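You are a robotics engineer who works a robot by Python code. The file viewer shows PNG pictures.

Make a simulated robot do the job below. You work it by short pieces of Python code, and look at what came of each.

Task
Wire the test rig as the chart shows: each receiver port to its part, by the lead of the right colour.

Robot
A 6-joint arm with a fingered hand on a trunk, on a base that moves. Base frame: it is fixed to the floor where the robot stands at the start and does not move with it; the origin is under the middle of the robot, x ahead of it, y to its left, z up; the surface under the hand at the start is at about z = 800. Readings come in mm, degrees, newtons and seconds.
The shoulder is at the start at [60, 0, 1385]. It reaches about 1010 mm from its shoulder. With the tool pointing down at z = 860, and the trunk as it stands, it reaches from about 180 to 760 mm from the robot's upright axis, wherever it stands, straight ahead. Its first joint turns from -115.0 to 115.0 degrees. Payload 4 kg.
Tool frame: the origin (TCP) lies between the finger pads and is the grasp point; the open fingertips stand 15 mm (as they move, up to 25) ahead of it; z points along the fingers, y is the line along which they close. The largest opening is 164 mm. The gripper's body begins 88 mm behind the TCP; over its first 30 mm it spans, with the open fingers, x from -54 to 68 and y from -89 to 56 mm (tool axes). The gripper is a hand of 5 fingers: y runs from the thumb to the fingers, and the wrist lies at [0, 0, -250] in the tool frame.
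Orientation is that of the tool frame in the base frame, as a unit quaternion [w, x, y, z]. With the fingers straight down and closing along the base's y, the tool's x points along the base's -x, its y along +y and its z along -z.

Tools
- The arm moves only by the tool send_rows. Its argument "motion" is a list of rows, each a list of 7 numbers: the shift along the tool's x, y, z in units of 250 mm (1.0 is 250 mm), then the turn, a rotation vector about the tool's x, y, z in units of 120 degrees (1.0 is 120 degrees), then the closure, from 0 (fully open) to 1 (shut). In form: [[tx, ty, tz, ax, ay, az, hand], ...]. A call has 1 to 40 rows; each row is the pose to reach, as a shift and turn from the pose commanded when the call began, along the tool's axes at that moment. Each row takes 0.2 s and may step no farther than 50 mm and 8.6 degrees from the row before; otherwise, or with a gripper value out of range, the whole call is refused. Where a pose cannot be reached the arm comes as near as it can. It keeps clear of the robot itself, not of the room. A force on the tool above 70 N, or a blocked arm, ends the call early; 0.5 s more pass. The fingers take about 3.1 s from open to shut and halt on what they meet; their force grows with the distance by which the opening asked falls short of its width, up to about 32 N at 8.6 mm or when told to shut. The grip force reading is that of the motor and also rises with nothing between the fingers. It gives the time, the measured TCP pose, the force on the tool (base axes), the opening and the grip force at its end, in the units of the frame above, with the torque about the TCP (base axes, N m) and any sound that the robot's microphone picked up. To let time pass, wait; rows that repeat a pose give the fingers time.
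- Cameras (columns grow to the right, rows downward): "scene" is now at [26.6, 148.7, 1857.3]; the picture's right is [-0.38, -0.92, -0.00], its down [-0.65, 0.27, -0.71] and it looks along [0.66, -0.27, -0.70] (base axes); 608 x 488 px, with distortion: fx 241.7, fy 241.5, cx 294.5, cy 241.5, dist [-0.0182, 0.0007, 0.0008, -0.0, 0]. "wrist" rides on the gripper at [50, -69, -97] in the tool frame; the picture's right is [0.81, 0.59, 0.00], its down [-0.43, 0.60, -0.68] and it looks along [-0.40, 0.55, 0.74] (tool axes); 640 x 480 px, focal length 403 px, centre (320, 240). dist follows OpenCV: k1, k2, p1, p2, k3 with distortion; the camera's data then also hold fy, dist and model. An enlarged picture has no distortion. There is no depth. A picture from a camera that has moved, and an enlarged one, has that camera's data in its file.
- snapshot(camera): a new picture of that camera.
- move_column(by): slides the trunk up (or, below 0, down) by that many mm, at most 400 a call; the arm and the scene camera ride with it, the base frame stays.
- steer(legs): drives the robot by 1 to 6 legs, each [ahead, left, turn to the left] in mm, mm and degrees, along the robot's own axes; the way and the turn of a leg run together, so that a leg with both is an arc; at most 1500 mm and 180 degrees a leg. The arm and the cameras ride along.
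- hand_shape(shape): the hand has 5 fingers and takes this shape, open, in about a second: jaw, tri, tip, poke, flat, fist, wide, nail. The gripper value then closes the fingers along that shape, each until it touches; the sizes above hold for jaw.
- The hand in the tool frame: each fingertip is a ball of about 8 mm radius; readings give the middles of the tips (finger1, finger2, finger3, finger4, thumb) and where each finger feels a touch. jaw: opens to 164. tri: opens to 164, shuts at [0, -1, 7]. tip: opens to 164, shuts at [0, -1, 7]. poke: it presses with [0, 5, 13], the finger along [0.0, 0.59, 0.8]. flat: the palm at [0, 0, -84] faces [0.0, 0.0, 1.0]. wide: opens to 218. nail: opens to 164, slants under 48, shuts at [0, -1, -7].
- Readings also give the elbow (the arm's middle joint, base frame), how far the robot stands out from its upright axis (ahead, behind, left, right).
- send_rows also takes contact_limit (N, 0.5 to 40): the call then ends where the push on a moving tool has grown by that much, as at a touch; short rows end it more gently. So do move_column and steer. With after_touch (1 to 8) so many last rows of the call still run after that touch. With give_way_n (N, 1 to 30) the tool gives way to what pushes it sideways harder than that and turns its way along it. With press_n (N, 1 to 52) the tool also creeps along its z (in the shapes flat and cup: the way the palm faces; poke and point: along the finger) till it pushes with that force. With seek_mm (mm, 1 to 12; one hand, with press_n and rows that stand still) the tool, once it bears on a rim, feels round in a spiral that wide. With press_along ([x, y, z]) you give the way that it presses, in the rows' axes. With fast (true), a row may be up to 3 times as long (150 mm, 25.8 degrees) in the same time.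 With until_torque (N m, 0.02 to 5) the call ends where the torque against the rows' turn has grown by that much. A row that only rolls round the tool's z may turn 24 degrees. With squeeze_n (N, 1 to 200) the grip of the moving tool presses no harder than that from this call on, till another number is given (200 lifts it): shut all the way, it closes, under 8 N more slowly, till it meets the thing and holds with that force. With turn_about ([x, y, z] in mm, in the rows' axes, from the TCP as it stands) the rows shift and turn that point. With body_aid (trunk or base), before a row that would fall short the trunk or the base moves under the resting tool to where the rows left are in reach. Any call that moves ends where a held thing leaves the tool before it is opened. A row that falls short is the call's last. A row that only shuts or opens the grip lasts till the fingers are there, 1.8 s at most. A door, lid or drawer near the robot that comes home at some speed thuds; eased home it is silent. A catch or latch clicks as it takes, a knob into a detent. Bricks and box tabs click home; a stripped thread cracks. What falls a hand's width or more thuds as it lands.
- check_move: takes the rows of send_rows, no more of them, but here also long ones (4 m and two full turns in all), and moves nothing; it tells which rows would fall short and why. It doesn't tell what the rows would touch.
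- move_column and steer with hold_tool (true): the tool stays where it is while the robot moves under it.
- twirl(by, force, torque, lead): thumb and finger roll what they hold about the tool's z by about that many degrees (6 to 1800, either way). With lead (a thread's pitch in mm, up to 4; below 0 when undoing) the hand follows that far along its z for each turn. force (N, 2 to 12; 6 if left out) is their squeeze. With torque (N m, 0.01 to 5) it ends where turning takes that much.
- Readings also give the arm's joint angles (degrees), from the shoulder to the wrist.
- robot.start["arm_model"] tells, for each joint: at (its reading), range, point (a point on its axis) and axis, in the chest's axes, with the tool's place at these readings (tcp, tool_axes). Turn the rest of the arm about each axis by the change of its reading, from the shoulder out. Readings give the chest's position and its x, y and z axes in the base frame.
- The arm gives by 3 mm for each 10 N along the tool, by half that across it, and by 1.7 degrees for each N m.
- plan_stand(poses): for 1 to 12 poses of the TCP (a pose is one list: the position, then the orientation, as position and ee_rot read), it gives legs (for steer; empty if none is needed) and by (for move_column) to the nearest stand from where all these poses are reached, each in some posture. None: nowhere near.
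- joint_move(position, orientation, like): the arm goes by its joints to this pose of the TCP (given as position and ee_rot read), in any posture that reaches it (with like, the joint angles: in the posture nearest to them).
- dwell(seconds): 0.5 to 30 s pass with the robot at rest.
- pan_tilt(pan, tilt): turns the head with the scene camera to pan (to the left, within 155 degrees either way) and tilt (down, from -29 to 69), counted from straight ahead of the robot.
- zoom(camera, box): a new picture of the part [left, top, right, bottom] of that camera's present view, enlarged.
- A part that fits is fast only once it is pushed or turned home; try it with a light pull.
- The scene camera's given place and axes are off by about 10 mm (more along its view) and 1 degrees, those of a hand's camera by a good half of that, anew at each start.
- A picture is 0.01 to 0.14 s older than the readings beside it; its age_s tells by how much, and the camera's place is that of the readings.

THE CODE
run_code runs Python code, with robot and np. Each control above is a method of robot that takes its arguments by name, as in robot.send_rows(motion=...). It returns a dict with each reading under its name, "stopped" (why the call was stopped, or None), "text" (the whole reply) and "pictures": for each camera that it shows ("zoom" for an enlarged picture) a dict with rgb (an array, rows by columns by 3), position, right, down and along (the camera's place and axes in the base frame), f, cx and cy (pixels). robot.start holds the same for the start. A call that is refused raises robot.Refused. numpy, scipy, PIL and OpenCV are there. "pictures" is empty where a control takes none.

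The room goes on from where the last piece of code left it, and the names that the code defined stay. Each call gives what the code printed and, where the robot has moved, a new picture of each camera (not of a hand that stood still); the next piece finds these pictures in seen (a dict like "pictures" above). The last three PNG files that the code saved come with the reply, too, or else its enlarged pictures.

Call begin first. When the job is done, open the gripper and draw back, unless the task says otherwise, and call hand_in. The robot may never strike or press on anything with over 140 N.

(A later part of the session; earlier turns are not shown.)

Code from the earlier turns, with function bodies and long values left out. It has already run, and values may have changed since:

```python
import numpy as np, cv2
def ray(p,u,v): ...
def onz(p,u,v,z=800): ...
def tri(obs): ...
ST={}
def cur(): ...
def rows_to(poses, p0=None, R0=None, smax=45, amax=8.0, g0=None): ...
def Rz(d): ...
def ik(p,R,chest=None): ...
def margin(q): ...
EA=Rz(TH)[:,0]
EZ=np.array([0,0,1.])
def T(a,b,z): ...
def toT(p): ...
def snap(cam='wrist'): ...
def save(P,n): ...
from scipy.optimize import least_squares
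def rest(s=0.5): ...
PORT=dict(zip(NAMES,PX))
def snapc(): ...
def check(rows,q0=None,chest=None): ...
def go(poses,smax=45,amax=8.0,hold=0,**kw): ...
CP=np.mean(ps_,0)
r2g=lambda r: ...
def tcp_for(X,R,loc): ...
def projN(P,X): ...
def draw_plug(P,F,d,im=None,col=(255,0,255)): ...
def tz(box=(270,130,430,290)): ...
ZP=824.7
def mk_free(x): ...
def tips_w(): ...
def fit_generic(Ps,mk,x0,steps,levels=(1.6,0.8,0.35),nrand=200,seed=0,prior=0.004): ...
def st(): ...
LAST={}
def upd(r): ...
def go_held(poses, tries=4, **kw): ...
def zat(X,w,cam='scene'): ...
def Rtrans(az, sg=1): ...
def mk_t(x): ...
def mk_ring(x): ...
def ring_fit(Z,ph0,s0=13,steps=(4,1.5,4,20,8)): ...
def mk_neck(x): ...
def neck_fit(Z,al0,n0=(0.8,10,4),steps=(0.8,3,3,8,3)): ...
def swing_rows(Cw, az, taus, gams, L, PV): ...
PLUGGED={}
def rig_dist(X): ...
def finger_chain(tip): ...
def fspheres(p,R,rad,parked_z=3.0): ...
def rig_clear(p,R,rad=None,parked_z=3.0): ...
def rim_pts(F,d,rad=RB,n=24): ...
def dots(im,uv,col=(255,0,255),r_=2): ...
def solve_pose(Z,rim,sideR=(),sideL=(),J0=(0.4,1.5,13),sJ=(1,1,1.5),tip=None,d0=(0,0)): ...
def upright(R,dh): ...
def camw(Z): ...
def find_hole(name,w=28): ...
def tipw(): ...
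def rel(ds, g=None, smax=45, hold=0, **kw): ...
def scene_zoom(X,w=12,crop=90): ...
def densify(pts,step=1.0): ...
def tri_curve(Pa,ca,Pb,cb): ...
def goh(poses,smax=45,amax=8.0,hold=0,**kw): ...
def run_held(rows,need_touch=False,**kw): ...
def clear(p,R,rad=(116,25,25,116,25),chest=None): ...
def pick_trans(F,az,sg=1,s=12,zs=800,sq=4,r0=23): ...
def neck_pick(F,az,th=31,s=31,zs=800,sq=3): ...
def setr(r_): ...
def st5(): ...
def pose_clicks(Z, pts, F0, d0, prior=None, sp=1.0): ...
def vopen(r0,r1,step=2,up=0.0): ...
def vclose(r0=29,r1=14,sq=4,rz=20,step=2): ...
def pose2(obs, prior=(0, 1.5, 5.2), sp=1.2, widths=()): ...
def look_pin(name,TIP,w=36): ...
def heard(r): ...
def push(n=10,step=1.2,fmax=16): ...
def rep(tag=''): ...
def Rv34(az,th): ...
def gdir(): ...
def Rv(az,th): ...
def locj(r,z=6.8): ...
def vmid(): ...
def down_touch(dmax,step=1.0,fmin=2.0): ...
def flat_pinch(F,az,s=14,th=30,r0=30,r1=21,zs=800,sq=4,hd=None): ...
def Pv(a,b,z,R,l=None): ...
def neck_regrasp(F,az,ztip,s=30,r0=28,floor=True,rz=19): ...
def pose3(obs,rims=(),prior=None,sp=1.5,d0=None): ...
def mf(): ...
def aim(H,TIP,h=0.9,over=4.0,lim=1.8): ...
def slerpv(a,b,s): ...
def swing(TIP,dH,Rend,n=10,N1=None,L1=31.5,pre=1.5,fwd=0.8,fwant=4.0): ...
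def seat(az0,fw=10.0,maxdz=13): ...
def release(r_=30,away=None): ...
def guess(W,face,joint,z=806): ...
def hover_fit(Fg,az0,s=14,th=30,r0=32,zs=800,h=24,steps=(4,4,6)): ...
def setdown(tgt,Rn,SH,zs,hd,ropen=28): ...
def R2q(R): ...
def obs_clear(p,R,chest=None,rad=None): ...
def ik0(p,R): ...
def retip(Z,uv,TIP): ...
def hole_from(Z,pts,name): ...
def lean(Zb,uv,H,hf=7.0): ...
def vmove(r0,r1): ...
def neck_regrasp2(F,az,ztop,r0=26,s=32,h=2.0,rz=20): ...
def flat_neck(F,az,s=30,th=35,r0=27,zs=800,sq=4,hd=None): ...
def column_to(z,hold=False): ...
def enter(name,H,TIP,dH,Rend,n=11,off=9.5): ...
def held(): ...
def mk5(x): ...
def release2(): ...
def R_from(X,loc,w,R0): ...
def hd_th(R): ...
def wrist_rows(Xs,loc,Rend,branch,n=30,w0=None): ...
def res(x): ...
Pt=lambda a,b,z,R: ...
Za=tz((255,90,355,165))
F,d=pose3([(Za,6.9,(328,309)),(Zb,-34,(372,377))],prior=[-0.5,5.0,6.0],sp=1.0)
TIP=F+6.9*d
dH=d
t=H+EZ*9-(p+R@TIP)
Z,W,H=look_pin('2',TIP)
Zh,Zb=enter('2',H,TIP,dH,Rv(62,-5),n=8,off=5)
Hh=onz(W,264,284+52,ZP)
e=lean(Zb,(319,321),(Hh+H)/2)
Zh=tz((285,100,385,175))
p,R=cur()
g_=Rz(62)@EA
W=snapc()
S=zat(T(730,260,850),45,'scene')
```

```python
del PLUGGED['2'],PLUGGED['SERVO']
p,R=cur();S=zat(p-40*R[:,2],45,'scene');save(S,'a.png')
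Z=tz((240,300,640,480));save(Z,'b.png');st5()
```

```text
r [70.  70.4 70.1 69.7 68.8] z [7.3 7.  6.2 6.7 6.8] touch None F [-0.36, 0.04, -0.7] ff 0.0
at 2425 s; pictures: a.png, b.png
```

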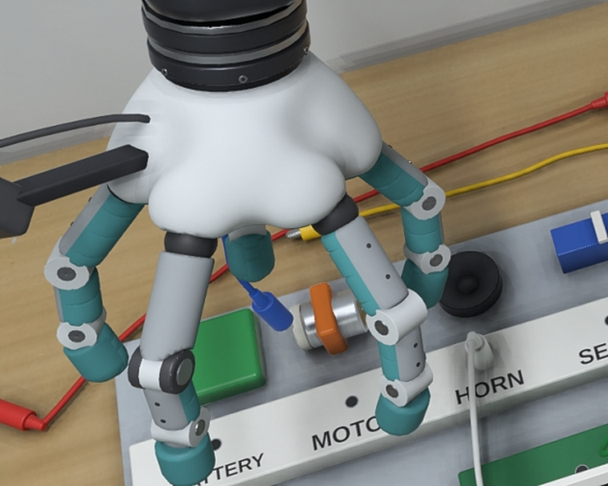

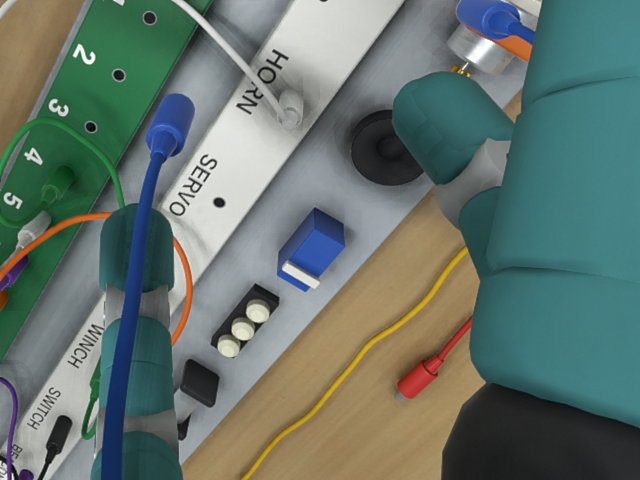

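```python
for uv,wd in (((346,258),26),((548,190),26)):
    o,r_=ray(W,*uv);X=o+r_*(403*12/wd)/(r_@W['along']);print(toT(X))
R0=cur()[1]
P_=[(T(660,520,1040),R0,None),(T(540,585,1040),Rv(165,25),None)]
print(check(rows_to(P_,smax=10,amax=3)))
go(P_,smax=10,amax=3,hold=2);rest(1)
W=snapc();save(W,'a.png')
for uv,wd in (((346,258),26),((548,190),26)):
    o,r_=ray(W,*uv);X=o+r_*(403*12/wd)/(r_@W['along']);print(toT(X))
```

```text
[714.28 345.05 982.22]
[778.72 410.31 946.66]
{'ok': True, 'margin': np.float64(20.5), 'step': np.float64(1.0), 'clear': np.float64(71.7), 'q': array([-57.55,  35.88,   0.  ,  94.49,  27.59,  60.5 ,  56.47])}
[561.35 553.47 993.58]
[606.44 633.34 958.02]
at 2433 s; pictures: scene, wrist, a.png
```

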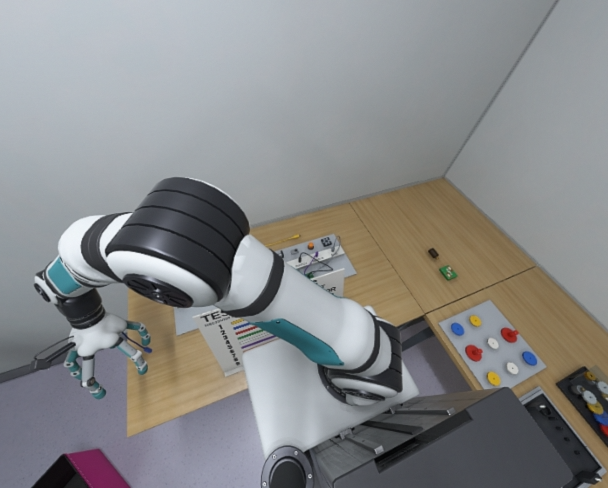

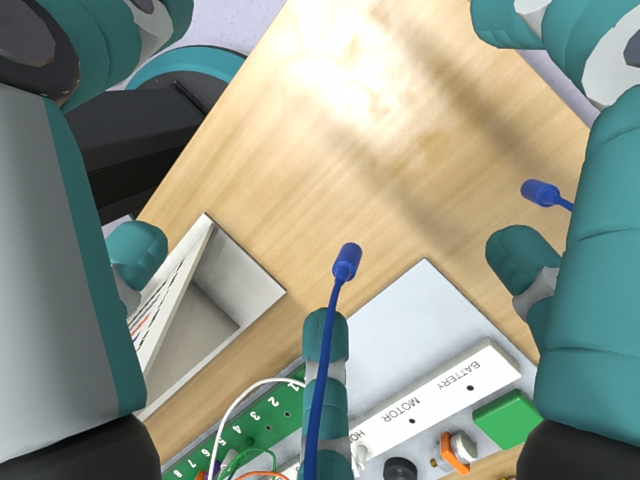

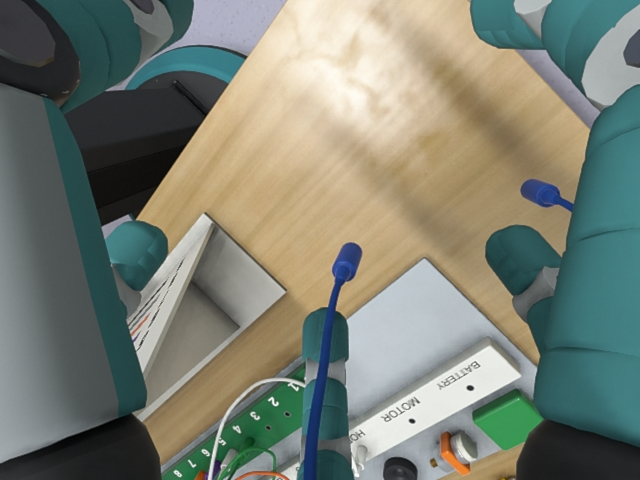

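```python
Rn=Rv(165,25)
P_=[(T(500,535,1000),Rn,None),(T(500,535,900),Rn,None),(T(495,535,860),Rn,None)]
print(check(rows_to(P_,smax=10,amax=3)))
go(P_,smax=8,amax=3,hold=2);rest();print(toT(np.array(tips_w()).min(0)) if False else tips_w().round(0))
W=snapc();save(W,'a.png')
S=zat(T(540,540,860),45,'scene');save(S,'b.png')
```

```text
{'ok': True, 'margin': np.float64(21.6), 'step': np.float64(2.1), 'clear': np.float64(58.3), 'q': array([-58.75,  49.95,   0.  , 104.31,  39.23,  39.99,  40.15])}
[[491. 608. 862.]
 [554. 565. 828.]
 [533. 486. 829.]
 [457. 480. 862.]
 [432. 555. 882.]]
at 2439 s; pictures: scene, wrist, a.png, b.png
```

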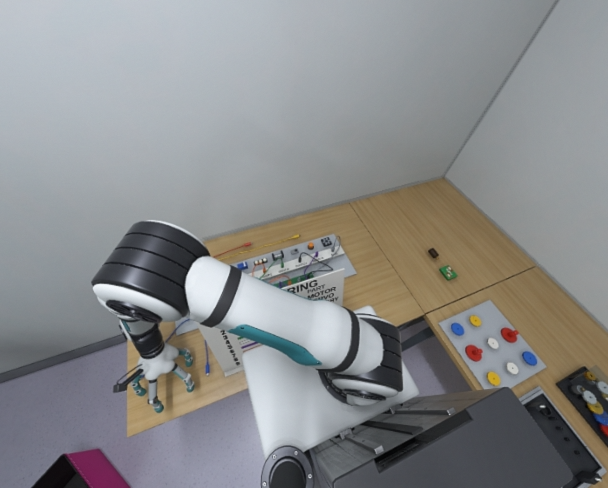

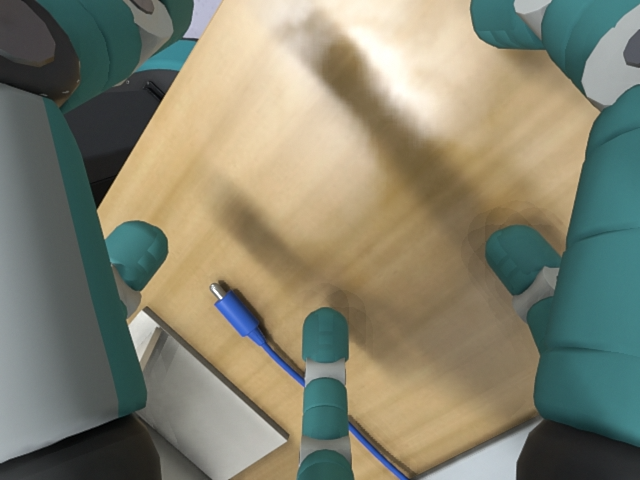

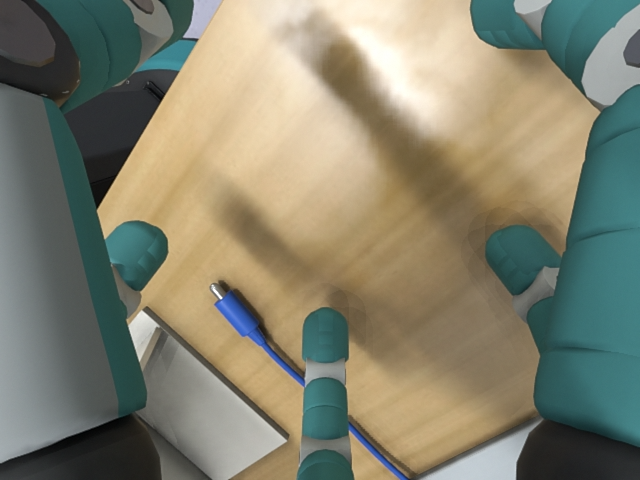

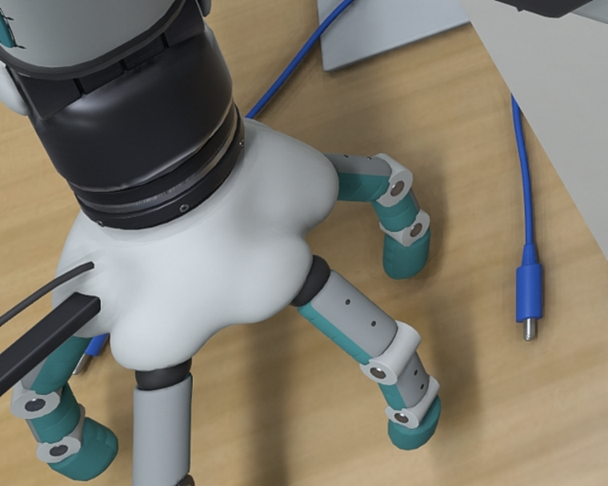

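```python
print(PLUGGED)
W=snapc()
S=robot.snapshot(camera="scene")
```

```text
{'FAN': 'grey', '8': 'grey', 'SWITCH': 'black', '9': 'black', 'BEACON': 'purple', '6': 'purple', 'WINCH': 'green', '4': 'green', 'LAMPS': 'orange', '7': 'orange', '5': 'white', 'HORN': 'white'}
at 2439 s; pictures: none, as the robot has not moved
```

```python
print(toT(cur()[0]), LAST.get('touch'))
r=rel([EZ*20,EZ*60],hold=2);print(mf())
```

```text
[496.38 538.11 858.9 ] None
[-0.28  0.15  0.52]
at 2440 s; pictures: scene, wrist
```

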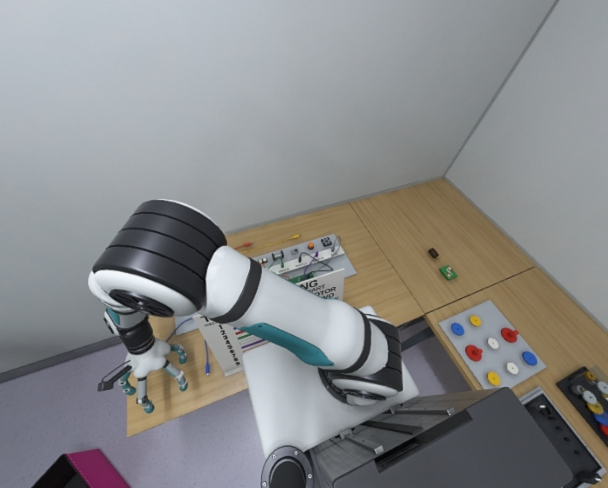

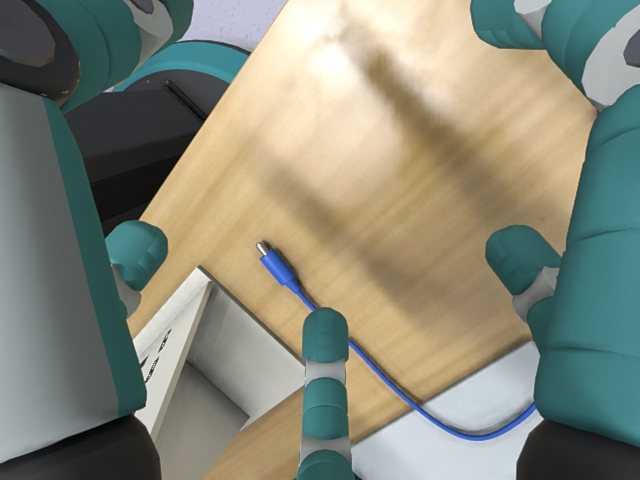

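```python
W=snapc()
print(toT(onz(W,265,252,806)),toT(onz(W,294,283,806)),toT(onz(W,480,437,808)))
print(LAST['joints'] if 'joints' in LAST else LAST.keys())
```

```text
[487.91 436.93 806.  ] [516.83 434.59 806.  ] [684.95 447.62 808.  ]
dict_keys(['stopped', 'text', 't', 'position', 'ee_rot', 'wrist_force', 'mean force', 'torque', 'finger_gap', 'finger_force', 'shape', 'fingertips', 'joint angles', 'elbow', "joints allow a turn about the tool's z of", 'trunk travel left (down, up)', 'robot x, y, heading', 'stands out', 'chest position', 'chest axes', 'head pan, tilt'])
at 2440 s; pictures: none, as the robot has not moved
```

```python
p,R=cur()
rows=rows_to([(T(580,560,1010),Rv(165,25),None)]);print(check(rows))
go([(T(580,560,1010),Rv(165,25),None)],hold=2);print(ST['joint angles'])
```

```text
{'ok': True, 'margin': np.float64(21.5), 'step': np.float64(5.4), 'clear': np.float64(83.2), 'q': array([-52.76,  39.13,   0.  ,  94.18,  27.07,  59.52,  51.19])}
[-53.0, 39.3, 0.0, 93.9, 27.2, 59.6, 51.1]
at 2441 s; pictures: scene, wrist
```

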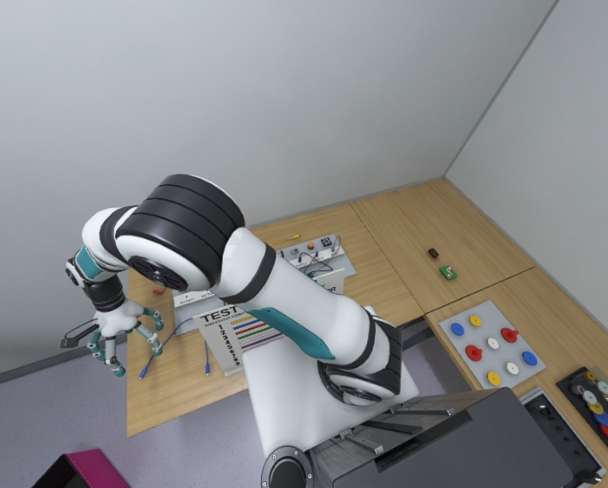

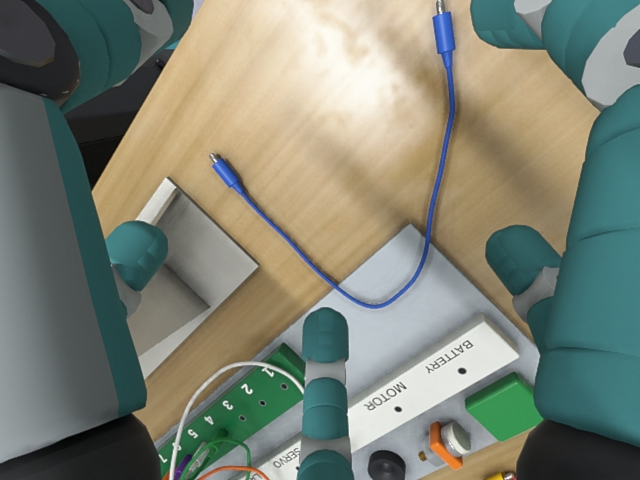

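```python
W=snapc()
for face,joint in [((217,163),(244,194)),((442,14),(449,68))]:
    Fg,az=guess(W,face,joint,806);print(toT(Fg),az)
for px in [(290,240),(340,288),(375,305),(415,275),(430,230),(445,150),(451,100)]:
    print(px,toT(onz(W,*px,806)))
```

```text
[489.48 436.08 806.  ] 174.04947344292472
[548.44 638.09 806.  ] 146.30595219153847
(290, 240) [583.13 431.   806.  ]
(340, 288) [646.87 430.98 806.  ]
(375, 305) [679.97 443.49 806.  ]
(415, 275) [680.65 491.38 806.  ]
(430, 230) [658.39 528.28 806.  ]
(445, 150) [618.11 579.33 806.  ]
(451, 100) [594.29 605.79 806.  ]
at 2441 s; pictures: none, as the robot has not moved
```

```python
for nm,hds in [('SERVO',(-40,-24,0,10,20)),('MOTOR',(10,41,60)),('BATTERY',(30,50,69)),('2',(276,)),('1',(276,)),('3',(276,))]:
    for hd in hds:
        for th in (-14,-5):
            R=Rv(hd,th);p=PORT[nm]+EZ*45
            qs=ik(p,R);print(nm,hd,th,[(q.round(0).tolist(),round(margin(q))) for q in qs],round(clear(p,R,(15,)*5) or -1))
```

```text
SERVO -40 -14 [([-14.0, 46.0, 0.0, 107.0, 20.0, 37.0, -142.0], 30), ([-14.0, 46.0, 0.0, 107.0, -160.0, -37.0, 38.0], 4)] 164
SERVO -40 -5 [([-18.0, 43.0, 0.0, 112.0, 9.0, 28.0, -130.0], 35), ([-18.0, 43.0, 0.0, 112.0, -171.0, -28.0, 50.0], -7)] 163
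SERVO -24 -14 [([-16.0, 47.0, 0.0, 105.0, 14.0, 40.0, -152.0], 20), ([-16.0, 47.0, 0.0, 105.0, -166.0, -40.0, 28.0], -2)] 155
SERVO -24 -5 [([-19.0, 43.0, 0.0, 111.0, 7.0, 29.0, -144.0], 28), ([-19.0, 43.0, 0.0, 111.0, -173.0, -29.0, 36.0], -9)] 164
SERVO 0 -14 [([-18.0, 48.0, 0.0, 102.0, 7.0, 43.0, -167.0], 5), ([-18.0, 48.0, 0.0, 102.0, -173.0, -43.0, 13.0], -9)] 142
SERVO 0 -5 [([-20.0, 44.0, 0.0, 110.0, 4.0, 31.0, -163.0], 9), ([-20.0, 44.0, 0.0, 110.0, -176.0, -31.0, 17.0], -12)] 156
SERVO 10 -14 [([-19.0, 48.0, 0.0, 102.0, 3.0, 44.0, -173.0], -1), ([-19.0, 48.0, 0.0, 102.0, -177.0, -44.0, 7.0], -13)] 134
SERVO 10 -5 [([-20.0, 44.0, 0.0, 110.0, 2.0, 31.0, -172.0], 0), ([-20.0, 44.0, 0.0, 110.0, -178.0, -31.0, 8.0], -14)] 149
SERVO 20 -14 [([-20.0, 48.0, 0.0, 102.0, 0.0, 44.0, -180.0], -8), ([-20.0, 48.0, 0.0, 102.0, -180.0, -44.0, 0.0], -16)] 130
SERVO 20 -5 [([-21.0, 44.0, 0.0, 110.0, 0.0, 31.0, -180.0], -8), ([-21.0, 44.0, 0.0, 110.0, -180.0, -31.0, 0.0], -16)] 144
MOTOR 10 -14 [([-33.0, 55.0, 0.0, 87.0, 7.0, 51.0, -162.0], 10), ([-33.0, 55.0, 0.0, 87.0, -173.0, -51.0, 18.0], -9)] 135
MOTOR 10 -5 [([-35.0, 50.0, 0.0, 95.0, 4.0, 39.0, -158.0], 14), ([-35.0, 50.0, 0.0, 95.0, -176.0, -39.0, 22.0], -12)] 149
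MOTOR 41 -14 [([-36.0, 56.0, 0.0, 86.0, -1.0, 53.0, 176.0], -4), ([-36.0, 56.0, 0.0, 86.0, 179.0, -53.0, -4.0], -15)] 132
MOTOR 41 -5 [([-36.0, 51.0, 0.0, 95.0, -1.0, 39.0, 176.0], -4), ([-36.0, 51.0, 0.0, 95.0, 179.0, -39.0, -4.0], -15)] 143
MOTOR 60 -14 [([-38.0, 55.0, 0.0, 87.0, -6.0, 51.0, 163.0], 9), ([-38.0, 55.0, 0.0, 87.0, 174.0, -51.0, -17.0], -10)] 145
MOTOR 60 -5 [([-37.0, 50.0, 0.0, 95.0, -3.0, 39.0, 159.0], 13), ([-37.0, 50.0, 0.0, 95.0, 177.0, -39.0, -21.0], -13)] 152
BATTERY 30 -14 [([-41.0, 62.0, 0.0, 73.0, 3.0, 59.0, -171.0], 1), ([-41.0, 62.0, 0.0, 73.0, -177.0, -59.0, 9.0], -13)] 130
BATTERY 30 -5 [([-42.0, 56.0, 0.0, 84.0, 2.0, 45.0, -170.0], 2), ([-42.0, 56.0, 0.0, 84.0, -178.0, -45.0, 10.0], -14)] 143
BATTERY 50 -14 [([-43.0, 62.0, 0.0, 73.0, -2.0, 59.0, 174.0], -2), ([-43.0, 62.0, 0.0, 73.0, 178.0, -59.0, -6.0], -14)] 138
BATTERY 50 -5 [([-42.0, 56.0, 0.0, 84.0, -1.0, 45.0, 173.0], -1), ([-42.0, 56.0, 0.0, 84.0, 179.0, -45.0, -7.0], -15)] 147
BATTERY 69 -14 [([-44.0, 61.0, 0.0, 74.0, -7.0, 57.0, 160.0], 12), ([-44.0, 61.0, 0.0, 74.0, 173.0, -57.0, -20.0], -9)] 153
BATTERY 69 -5 [([-43.0, 56.0, 0.0, 84.0, -3.0, 44.0, 156.0], 16), ([-43.0, 56.0, 0.0, 84.0, 177.0, -44.0, -24.0], -13)] 150
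2 276 -14 [([-22.0, 37.0, 0.0, 128.0, 53.0, 17.0, -126.0], 19), ([-22.0, 37.0, 0.0, 128.0, -127.0, -17.0, 54.0], 19)] 74
2 276 -5 [([-27.0, 37.0, 0.0, 127.0, 19.0, 15.0, -87.0], 20), ([-27.0, 37.0, 0.0, 127.0, -161.0, -15.0, 93.0], 3)] 71
1 276 -14 [([-27.0, 38.0, 0.0, 126.0, 51.0, 17.0, -119.0], 21), ([-27.0, 38.0, 0.0, 126.0, -129.0, -17.0, 61.0], 21)] 74
1 276 -5 [([-32.0, 38.0, 0.0, 123.0, 16.0, 17.0, -80.0], 24), ([-32.0, 38.0, 0.0, 123.0, -164.0, -17.0, 100.0], 0)] 70
3 276 -14 [([-16.0, 37.0, 0.0, 130.0, 54.0, 17.0, -132.0], 17), ([-16.0, 37.0, 0.0, 130.0, -126.0, -17.0, 48.0], 17)] 75
3 276 -5 [([-22.0, 36.0, 0.0, 129.0, 21.0, 14.0, -94.0], 18), ([-22.0, 36.0, 0.0, 129.0, -159.0, -14.0, 86.0], 5)] 71
at 2441 s; pictures: none, as the robot has not moved
```

```python
Fg,az0=guess(W,(442,14),(449,68),806)
setr(29)
Rp=Rv(az0,26);X=Fg-Rz(az0)@EA*15
rows=rows_to([(tcp_for(X+EZ*90,Rp,locj(29)),Rp,r2g(29))]);print(check(rows))
go([(tcp_for(X+EZ*90,Rp,locj(29)),Rp,r2g(29))],hold=5)
F,az,sc=hover_fit(Fg,az0,s=15,th=26,r0=29)
```

```text
{'ok': True, 'margin': np.float64(26.6), 'step': np.float64(5.2), 'clear': np.float64(128.8), 'q': array([-59.03,  51.63,   0.  ,  88.99,  38.47,  44.81,  63.65])}
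fit [548.92 638.85 806.  ] 147.3 0.46
at 2445 s; pictures: scene, wrist, a.png
```

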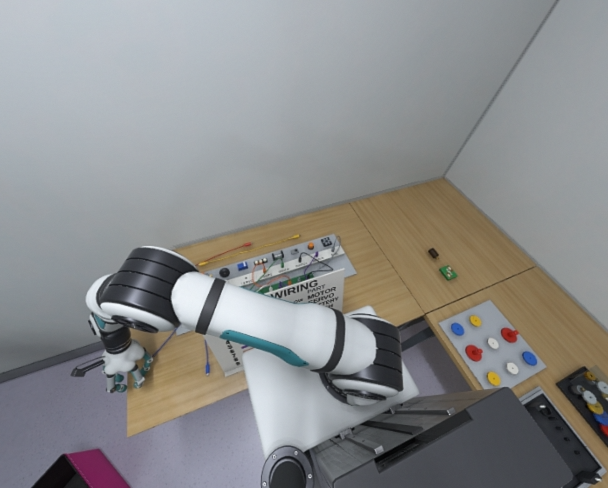

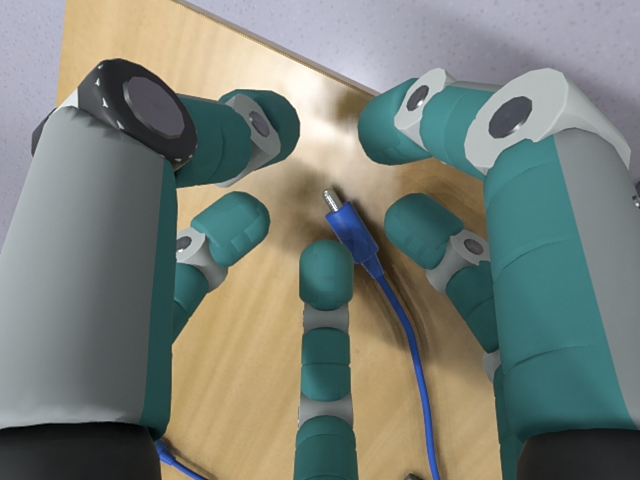

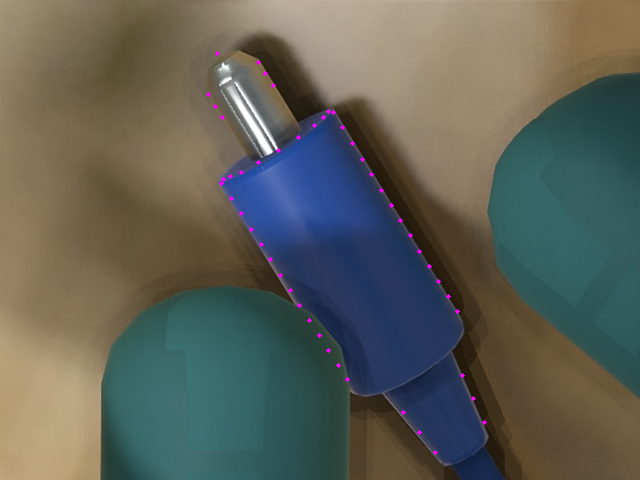

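```python
Rp=flat_pinch(F,az,s=15,th=26,r0=29)
rel([EZ*5,EZ*20],hold=2);print(held());st5()
Zp=tz((230,130,450,295));save(Zp,'a.png')
```

```text
rig [15.48  1.27  1.27 15.48 24.27]
err [-0.72  0.06]
down 5.0 [561.6  631.17 809.09]
r [28.2 27.6 27.4 29.  28.9] z [6.  5.8 5.6 7.4 6.3] touch [None, [12.2, 23.1, 14.2], [-11.5, 23.9, 14.8], None, None] F [-0.7, 0.9, 2.0] ff 0.0
None
r [13.2 16.4 16.4 12.9 12.8] z [3.1 5.5 4.3 3.5 4.5] touch [None, [6.0, 11.3, 7.3], [-6.6, 12.0, 7.8], None, None] F [0.1, -0.3, -0.3] ff 3.9
True
r [13.2 16.4 16.4 12.9 12.8] z [3.1 5.5 4.3 3.5 4.5] touch [None, [6.1, 11.0, 7.2], [-7.3, 11.5, 7.3], None, None] F [0.2, 0.0, 0.31] ff 4.1
at 2459 s; pictures: scene, wrist, a.png
```

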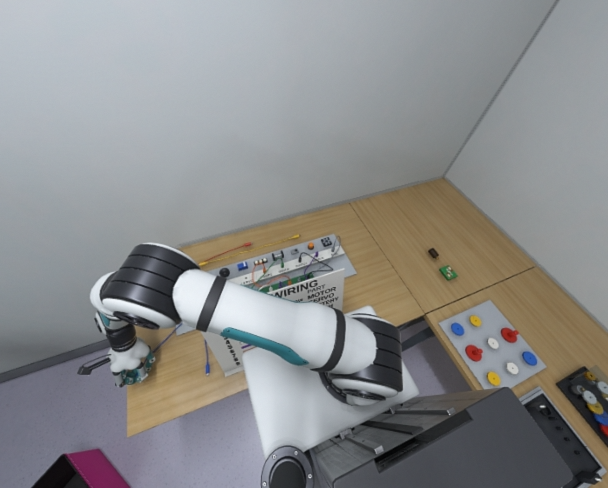

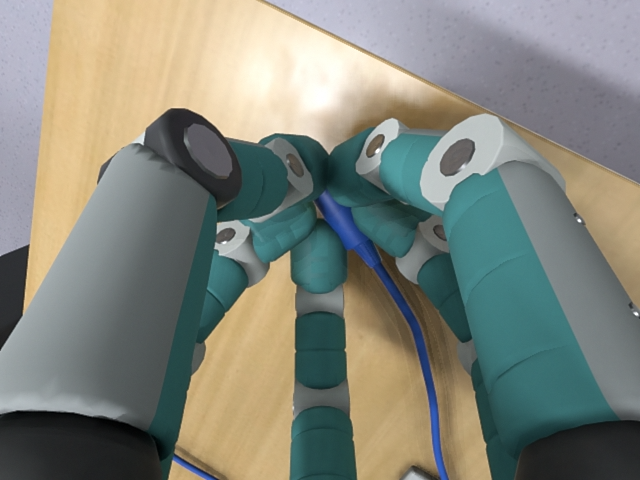

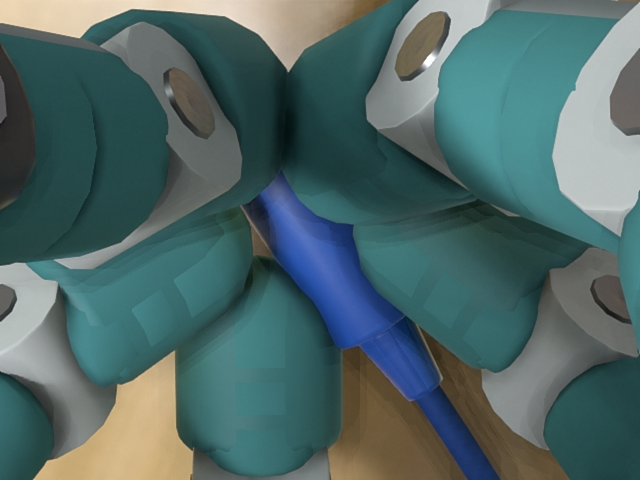

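```python
LJ=locj(16,5.5);setr(15)
P=[Pv(575,590,900,Rv(147,24)),Pv(570,545,1000,Rv(150,20))]
print(check(rows_to(P)))
goh(P,smax=30,hold=2);print(held())
column_to(1460,True);print(held(),ST['chest position'])
P=[Pv(560,520,1150,Rv(160,15)),Pv(550,510,1280,Rv(180,15))]
print(check(rows_to(P)))
```

```text
{'ok': True, 'margin': np.float64(33.1), 'step': np.float64(6.3), 'clear': np.float64(88.7), 'q': array([-55.16,  32.3 ,   0.  , 104.76,  27.41,  47.93,  65.71])}
True
True [285.0, -25.7, 1458.6]
{'ok': True, 'margin': np.float64(23.0), 'step': np.float64(6.3), 'clear': np.float64(91.6), 'q': array([-58.22,  23.82,   0.  , 106.95,  15.08,  58.  ,  49.21])}
at 2467 s; pictures: scene, wrist
```

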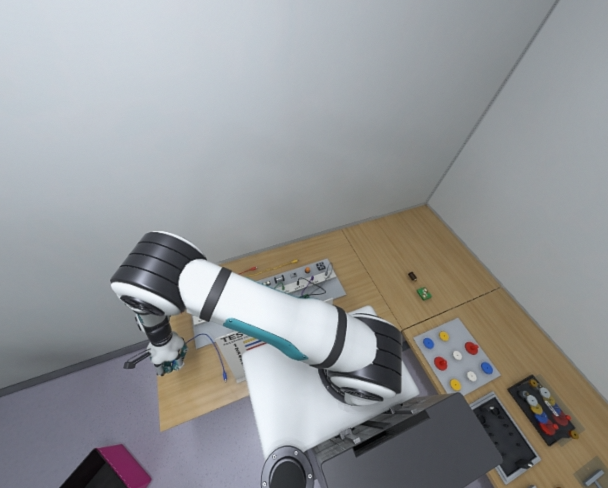

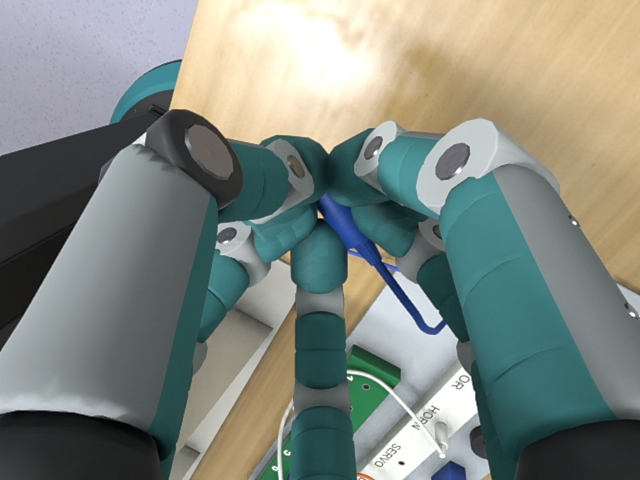

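```python
goh(P,smax=25,hold=2);print(held())
P=[Pv(545,505,1280,Rv(230,15)),Pv(530,495,1280,Rv(276,15))]
c=check(rows_to(P));print(c)
if c['ok']:
    goh(P,smax=25,amax=6,hold=2);rest(2);print(held())
```

```text
True
{'ok': True, 'margin': np.float64(15.5), 'step': np.float64(5.8), 'clear': np.float64(206.5), 'q': array([-68.  ,  23.81,   0.  , 106.98,  -7.84,  62.6 , -23.55])}
True
at 2479 s; pictures: scene, wrist
```

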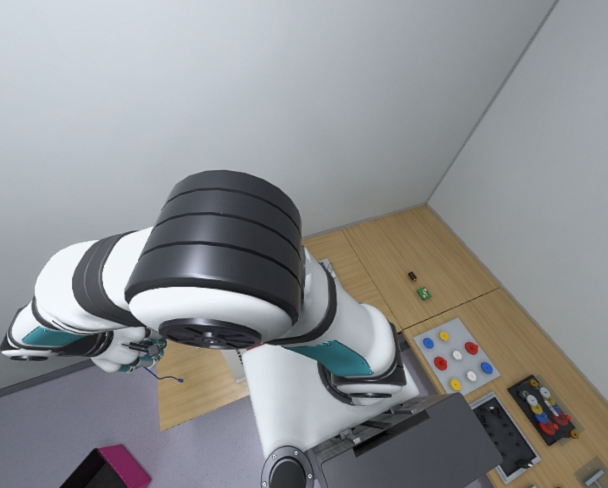

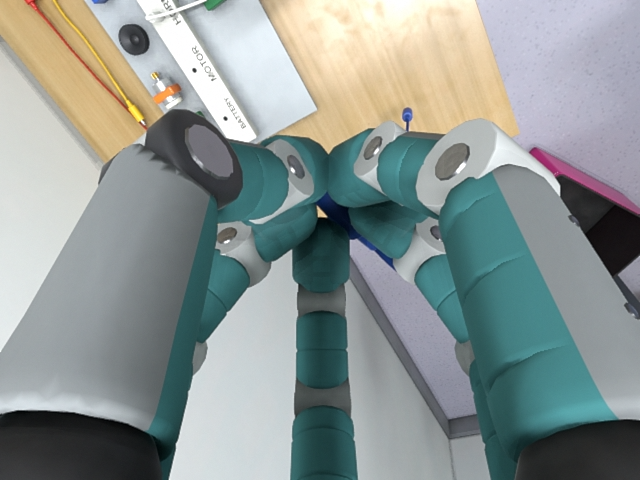

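```python
W=snapc();S=snap('scene')
X=tri([(W,407,114),(S,181,381)]) if True else None
print(X)
Zp=tz((230,130,450,295));save(Zp,'a.png');st5()
```

```text
(array([676.12, 347.52, 951.63]), [np.float64(14.681696506987747), np.float64(14.681696506987695)])
r [12.  13.4 14.9 11.4 12.8] z [4.4 4.8 4.5 3.3 4.5] touch [None, [5.9, 9.7, 9.4], [-5.7, 10.0, 11.3], None, None] F [-0.02, -0.02, -0.32] ff 3.9
at 2480 s; pictures: a.png
```

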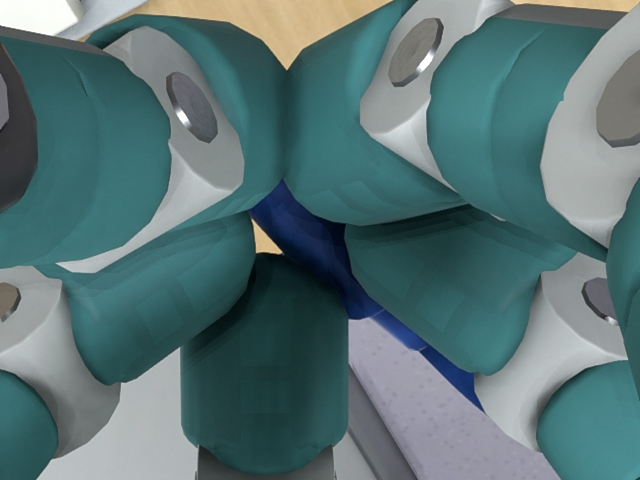

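```python
print(toT(X[0]))
P=[Pv(530,490,1195,Rv(276,15)),Pv(545,492,1140,Rv(276,15))]
c=check(rows_to(P));print(c)
goh(P,smax=12,hold=2);rest();print(held());st5()
Zp=tz((230,130,450,295));save(Zp,'a.png')
```

```text
[511.6  562.29 951.63]
{'ok': True, 'margin': np.float64(23.8), 'step': np.float64(5.3), 'clear': np.float64(87.5), 'q': array([-66.29,  39.71,   0.  , 106.44, -10.01,  47.25, -22.03])}
True
r [12.  13.4 14.9 11.4 12.8] z [4.4 4.8 4.5 3.3 4.5] touch [None, [5.4, 10.8, 10.9], [-7.5, 10.4, 12.8], None, None] F [-0.2, 0.08, -0.26] ff 3.9
at 2484 s; pictures: scene, wrist, a.png
```

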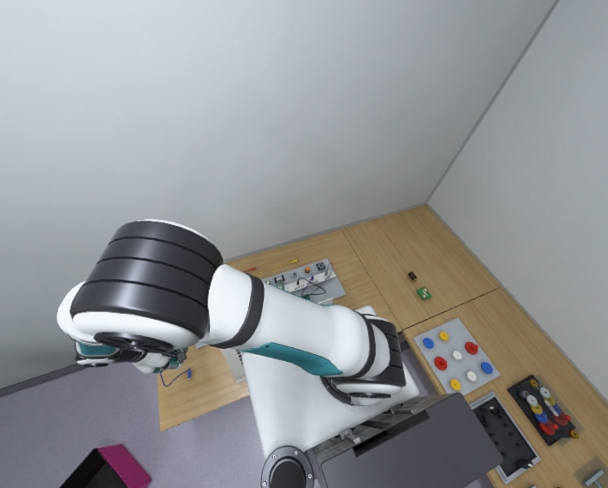

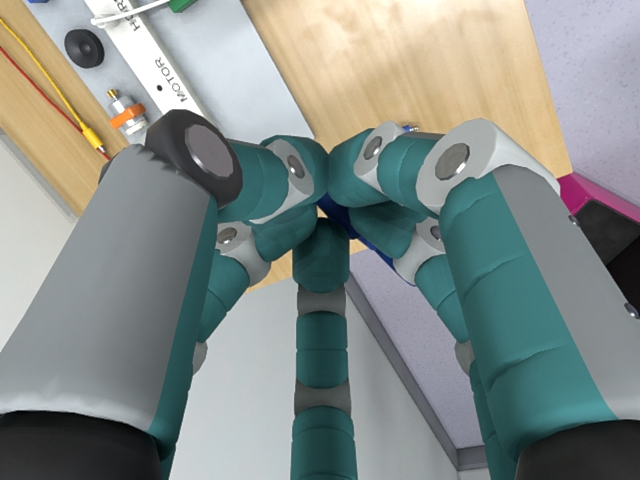

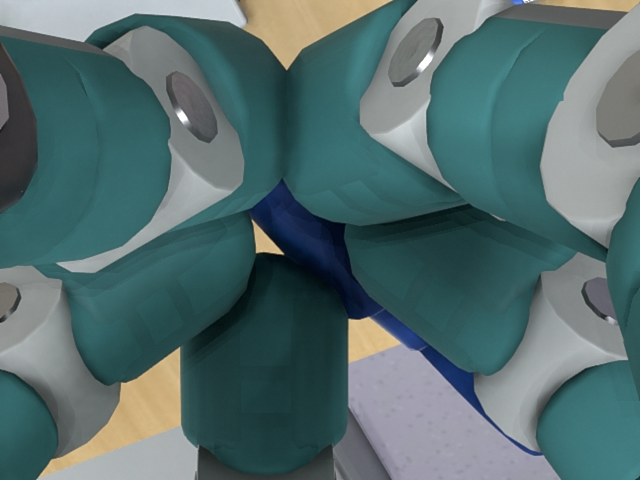

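```python
P=[Pv(620,500,1080,Rv(276,15))]
c=check(rows_to(P));print(c)
goh(P,smax=15,hold=2);print(held())
column_to(1300,True);print(held())
P=[Pv(700,508,980,Rv(276,15)),Pv(750,513,900,Rv(276,15))]
c=check(rows_to(P));print(c)
goh(P,smax=15,hold=2);print(held());column_to(1236,True);rest();st5()
Zp=tz((230,130,450,295));save(Zp,'a.png')
```

```text
{'ok': True, 'margin': np.float64(34.5), 'step': np.float64(4.2), 'clear': np.float64(77.5), 'q': array([-59.54,  51.15,   0.  ,  95.69, -12.3 ,  45.83, -26.87])}
True
True
{'ok': True, 'margin': np.float64(22.7), 'step': np.float64(5.7), 'clear': np.float64(76.4), 'q': array([-50.22,  64.14,   0.  ,  72.7 , -13.11,  54.33, -37.04])}
(resumed) True
(resumed) True
True
r [12.  13.4 14.9 11.4 12.8] z [4.4 4.8 4.5 3.3 4.5] touch [None, [5.9, 9.7, 10.2], [-7.2, 11.5, 12.0], None, None] F [0.26, -0.04, -0.12] ff 4.2
at 2496 s; pictures: scene, wrist, a.png
```

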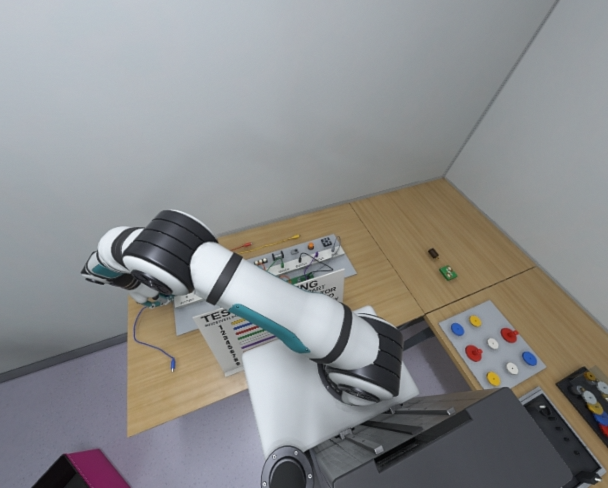

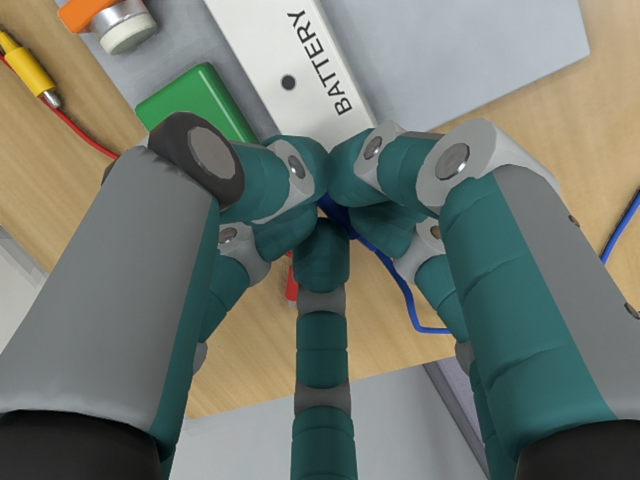

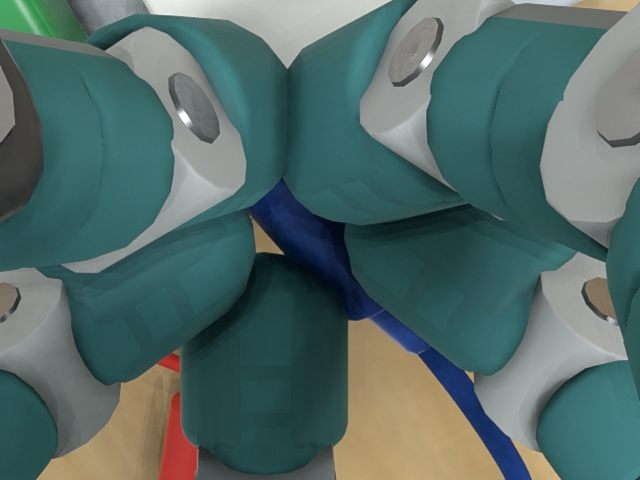

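```python
Fh,dh,res=pose_clicks(Zp,[(-24,(385,293)),(-34,(430,335))],[0,0,12],-gdir()*0.9+[0,0,.2],prior=[0,10.5,11],sp=0.7)
print(Fh,dh,res,'pitch',np.degrees(np.arcsin(dh[2])),'yaw',np.degrees(np.arctan2(dh[0],-dh[1])))
SH=Fh-24*dh;print(SH)
save(draw_plug(Zp,Fh,dh),'a.png')
```

```text
[-0.94 -1.53 10.55] [-0.07 -1.   -0.03] 0.08609031021008992 pitch -1.8919766561401352 yaw -3.9290875257958726
[ 0.71 22.4  11.34]
at 2496 s; pictures: a.png
```

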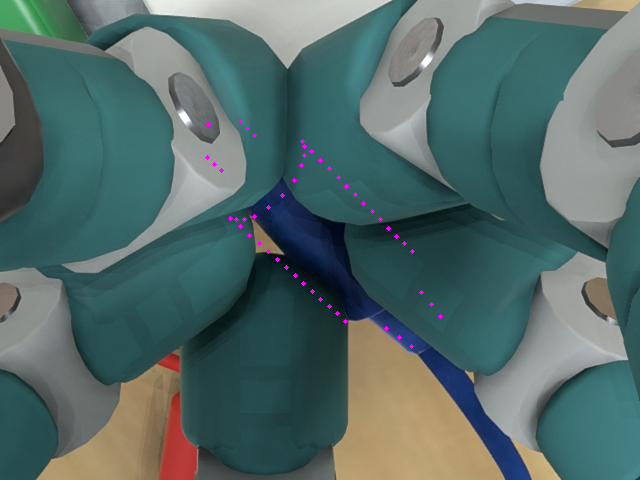

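```python
Rn=Rv(278,3);print(toT(Rn@dh))
tgt=T(765,512.5,ZP+6)
print(check(rows_to([(tcp_for(tgt+EZ*14,Rn,SH),Rn,None)])))
F,az,sc=setdown(tgt,Rn,SH,ZP,276,28)
```

```text
[ 0.21 -0.97  0.09]
{'ok': True, 'margin': np.float64(31.0), 'step': np.float64(8.7), 'clear': np.float64(140.1), 'q': array([-44.85,  58.06,   0.  ,  81.98,  -3.52,  41.65, -50.46])}
down 4.0 [768.99 502.4  838.32]
r [12.  13.4 14.9 11.4 12.8] z [4.4 4.8 4.5 3.3 4.5] touch [None, [6.4, 10.1, 11.5], [-7.4, 10.7, 11.8], None, [-0.1, -10.0, 8.7]] F [0.2, 0.1, 2.6] ff 4.5
None
r [28.1 27.9 27.8 27.4 27.8] z [7.3 7.1 7.1 5.4 7. ] touch None F [0.43, 0.29, 0.28] ff 0.1
fit [767.76 490.72 830.7 ] 264.0 0.33 [768.06 504.71 836.54]
at 2506 s; pictures: scene, wrist, a.png
```

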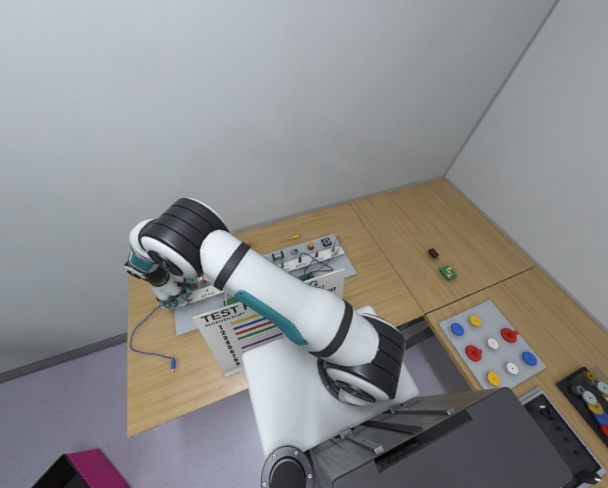

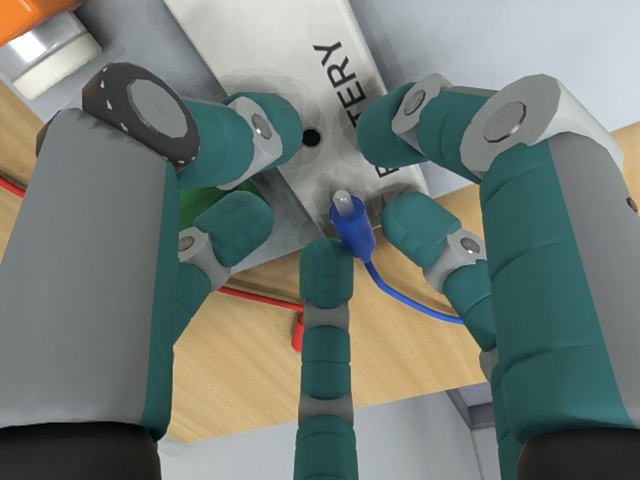

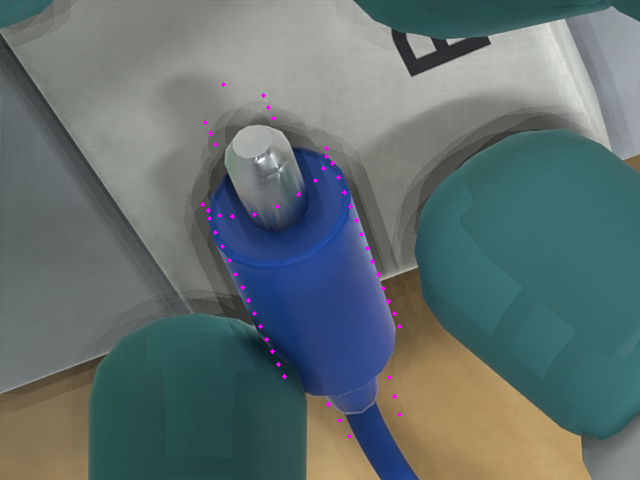

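```python
Zq=tz((290,165,410,285));save(Zq,'a.png');print(Zq['rgb'].shape)
print([toT(t) for t in tips_w()])
```

```text
(480, 640, 3)
[array([533.1 , 701.66, 837.94]), array([528.47, 734.46, 836.45]), array([556.86, 749.  , 836.62]), array([580.11, 725.92, 840.12]), array([565.85, 696.78, 839.46])]
at 2506 s; pictures: a.png
```

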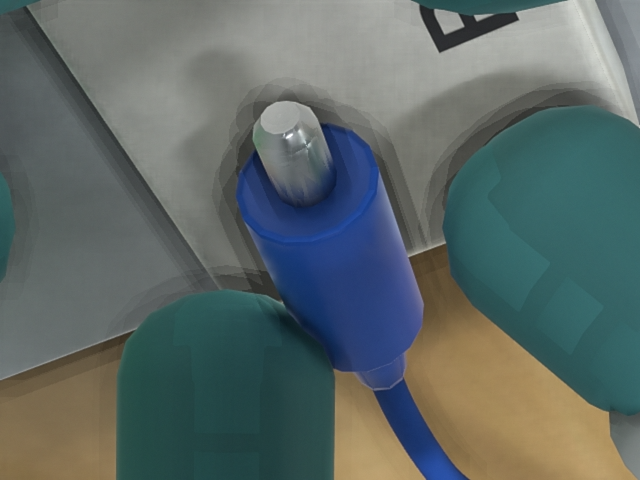

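```python
Wq=camw(Zq)
def mk5(x):
    d=Rz(x[3])@EA*np.cos(np.radians(x[4]))+EZ*np.sin(np.radians(x[4]));return T(*x[:3]),d
def fit_clicks(Wq,pts,x0,edge=None):
    def res(x):
        F,d=mk5(x);out=[]
        for s_,uv in pts: out+=list((projN(Wq,F+d*s_)-np.array(uv))/3)
        return np.array(out)
    s=least_squares(res,x0);return s.x,np.abs(s.fun).max()
x,e=fit_clicks(Wq,[(9.6,(281,117)),(0,(308,183)),(-34,(382,376))],[767,495,838,270,25]);print(x,e)
x2,sc=fit_generic([Wq],mk5,x,(2,2,3,6,8),nrand=300,prior=0.002);print(x2,sc)
F,d=mk5(x2);save(draw_plug(Wq,F,d),'a.png')
print([toT(F-d*s) for s in (0,12,24,34)]);print(tips_w())
```

```text
[771.75 500.62 821.28 259.2   11.82] 0.22579838494808277
[770.18 498.89 824.94 260.25  10.15] 0.3177479141984902
[array([770.18, 498.89, 824.94]), array([772.18, 510.53, 822.83]), array([774.18, 522.18, 820.71]), array([775.85, 531.88, 818.95])]
[[745.07 470.53 837.94]
 [752.21 502.87 836.45]
 [783.91 506.55 836.62]
 [797.6  476.79 840.12]
 [774.03 454.49 839.46]]
at 2506 s; pictures: a.png
```

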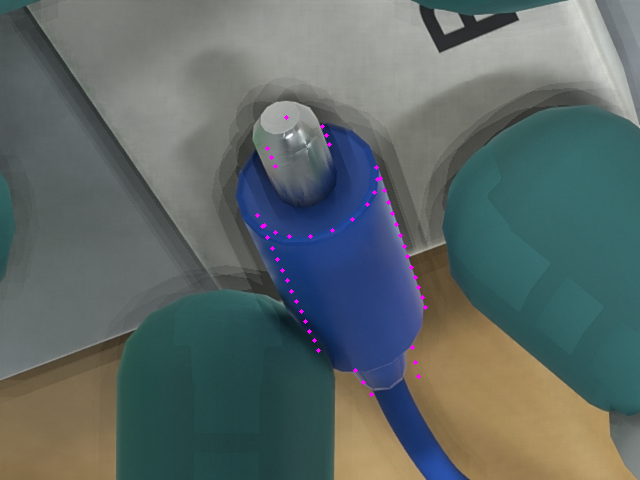

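```python
rim=[(238,200),(245,224),(262,237),(295,243),(335,232),(365,205),(378,175),(370,145),(350,129),(325,124),(245,168)]
def fit_rim(Wq,pts,rim,x0,rad=6.0):
    def res(x):
        F,d=mk5(x);out=[]
        for s_,uv in pts: out+=list((projN(Wq,F+d*s_)-np.array(uv))/4)
        for u,v in rim:
            o,r_=ray(Wq,u+.5,v+.5);X=o+r_*((F-o)@d)/(r_@d);out.append((np.linalg.norm(X-F)-rad)/0.15)
        return np.array(out)
    s=least_squares(res,x0);return s.x,np.abs(s.fun).max()
x,e=fit_rim(Wq,[(9.6,(281,117)),(-34,(382,376))],rim,[767,495,838,270,25]);print(x,e)
F,d=mk5(x);print([toT(F-d*s) for s in (0,12,24,34)],np.linalg.norm(F-Wq['position']),Wq['f'],CP,toT(Wq['position']))
print(toT(onz(Wq,425,250,ZP)),toT(onz(Wq,215,288,ZP)))
Zs=zat(F,30,'scene');save(Zs,'b.png')
```

```text
[766.22 488.64 838.9  258.61  17.16] 1.3205349235314046
[array([766.22, 488.64, 838.9 ]), array([768.49, 499.88, 835.36]), array([770.75, 511.12, 831.82]), array([772.64, 520.48, 828.87])] 134.55278606409743 1612.1 [ 46.82 -66.01 -98.77] [732.12 416.15 947.01]
[763.93 510.49 824.7 ] [784.51 505.92 824.7 ]
at 2506 s; pictures: b.png
```

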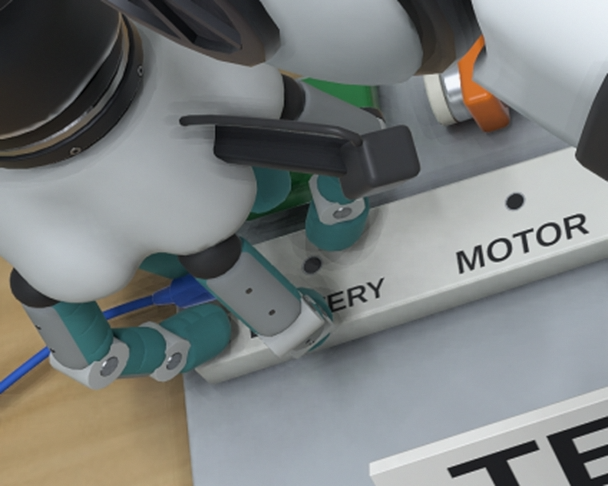

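```python
F,d=mk5(x);az=x[3]
setr(28)
N=F-d*32.5;print(toT(N))
for th in (30,36,42,46):
    Rn=Rv(261,th);pp=tcp_for(N-EZ*3,Rn,locj(28));print(th,rig_clear(pp,Rn).round(1),check(rows_to([(pp,Rn,None)])))
```

```text
[772.35 519.08 829.32]
30 [ 9.6  3.  -2.  10.1 19.2] {'ok': False, 'margin': np.float64(-2.7), 'step': np.float64(15.0), 'clear': np.float64(78.9), 'q': array([-50.57,  82.27,   0.  ,  40.58, -14.73,  83.66, -25.3 ])}
36 [12.3  3.  -2.  12.8 23.6] {'ok': False, 'margin': np.float64(-18.6), 'step': np.float64(27.8), 'clear': np.float64(2.0), 'q': array([-51.51,  95.73,   0.  ,  16.39, -17.03,  99.58, -27.5 ])}
42 [14.8  3.  -2.  15.3 27.7] {'ok': False, 'why': 'reach', 'at': array([770.43, 506.95, 846.53])}
46 [16.3  3.  -2.  16.9 30.3] {'ok': False, 'why': 'reach', 'at': array([770.66, 504.05, 846.93])}
at 2506 s; pictures: none, as the robot has not moved
```

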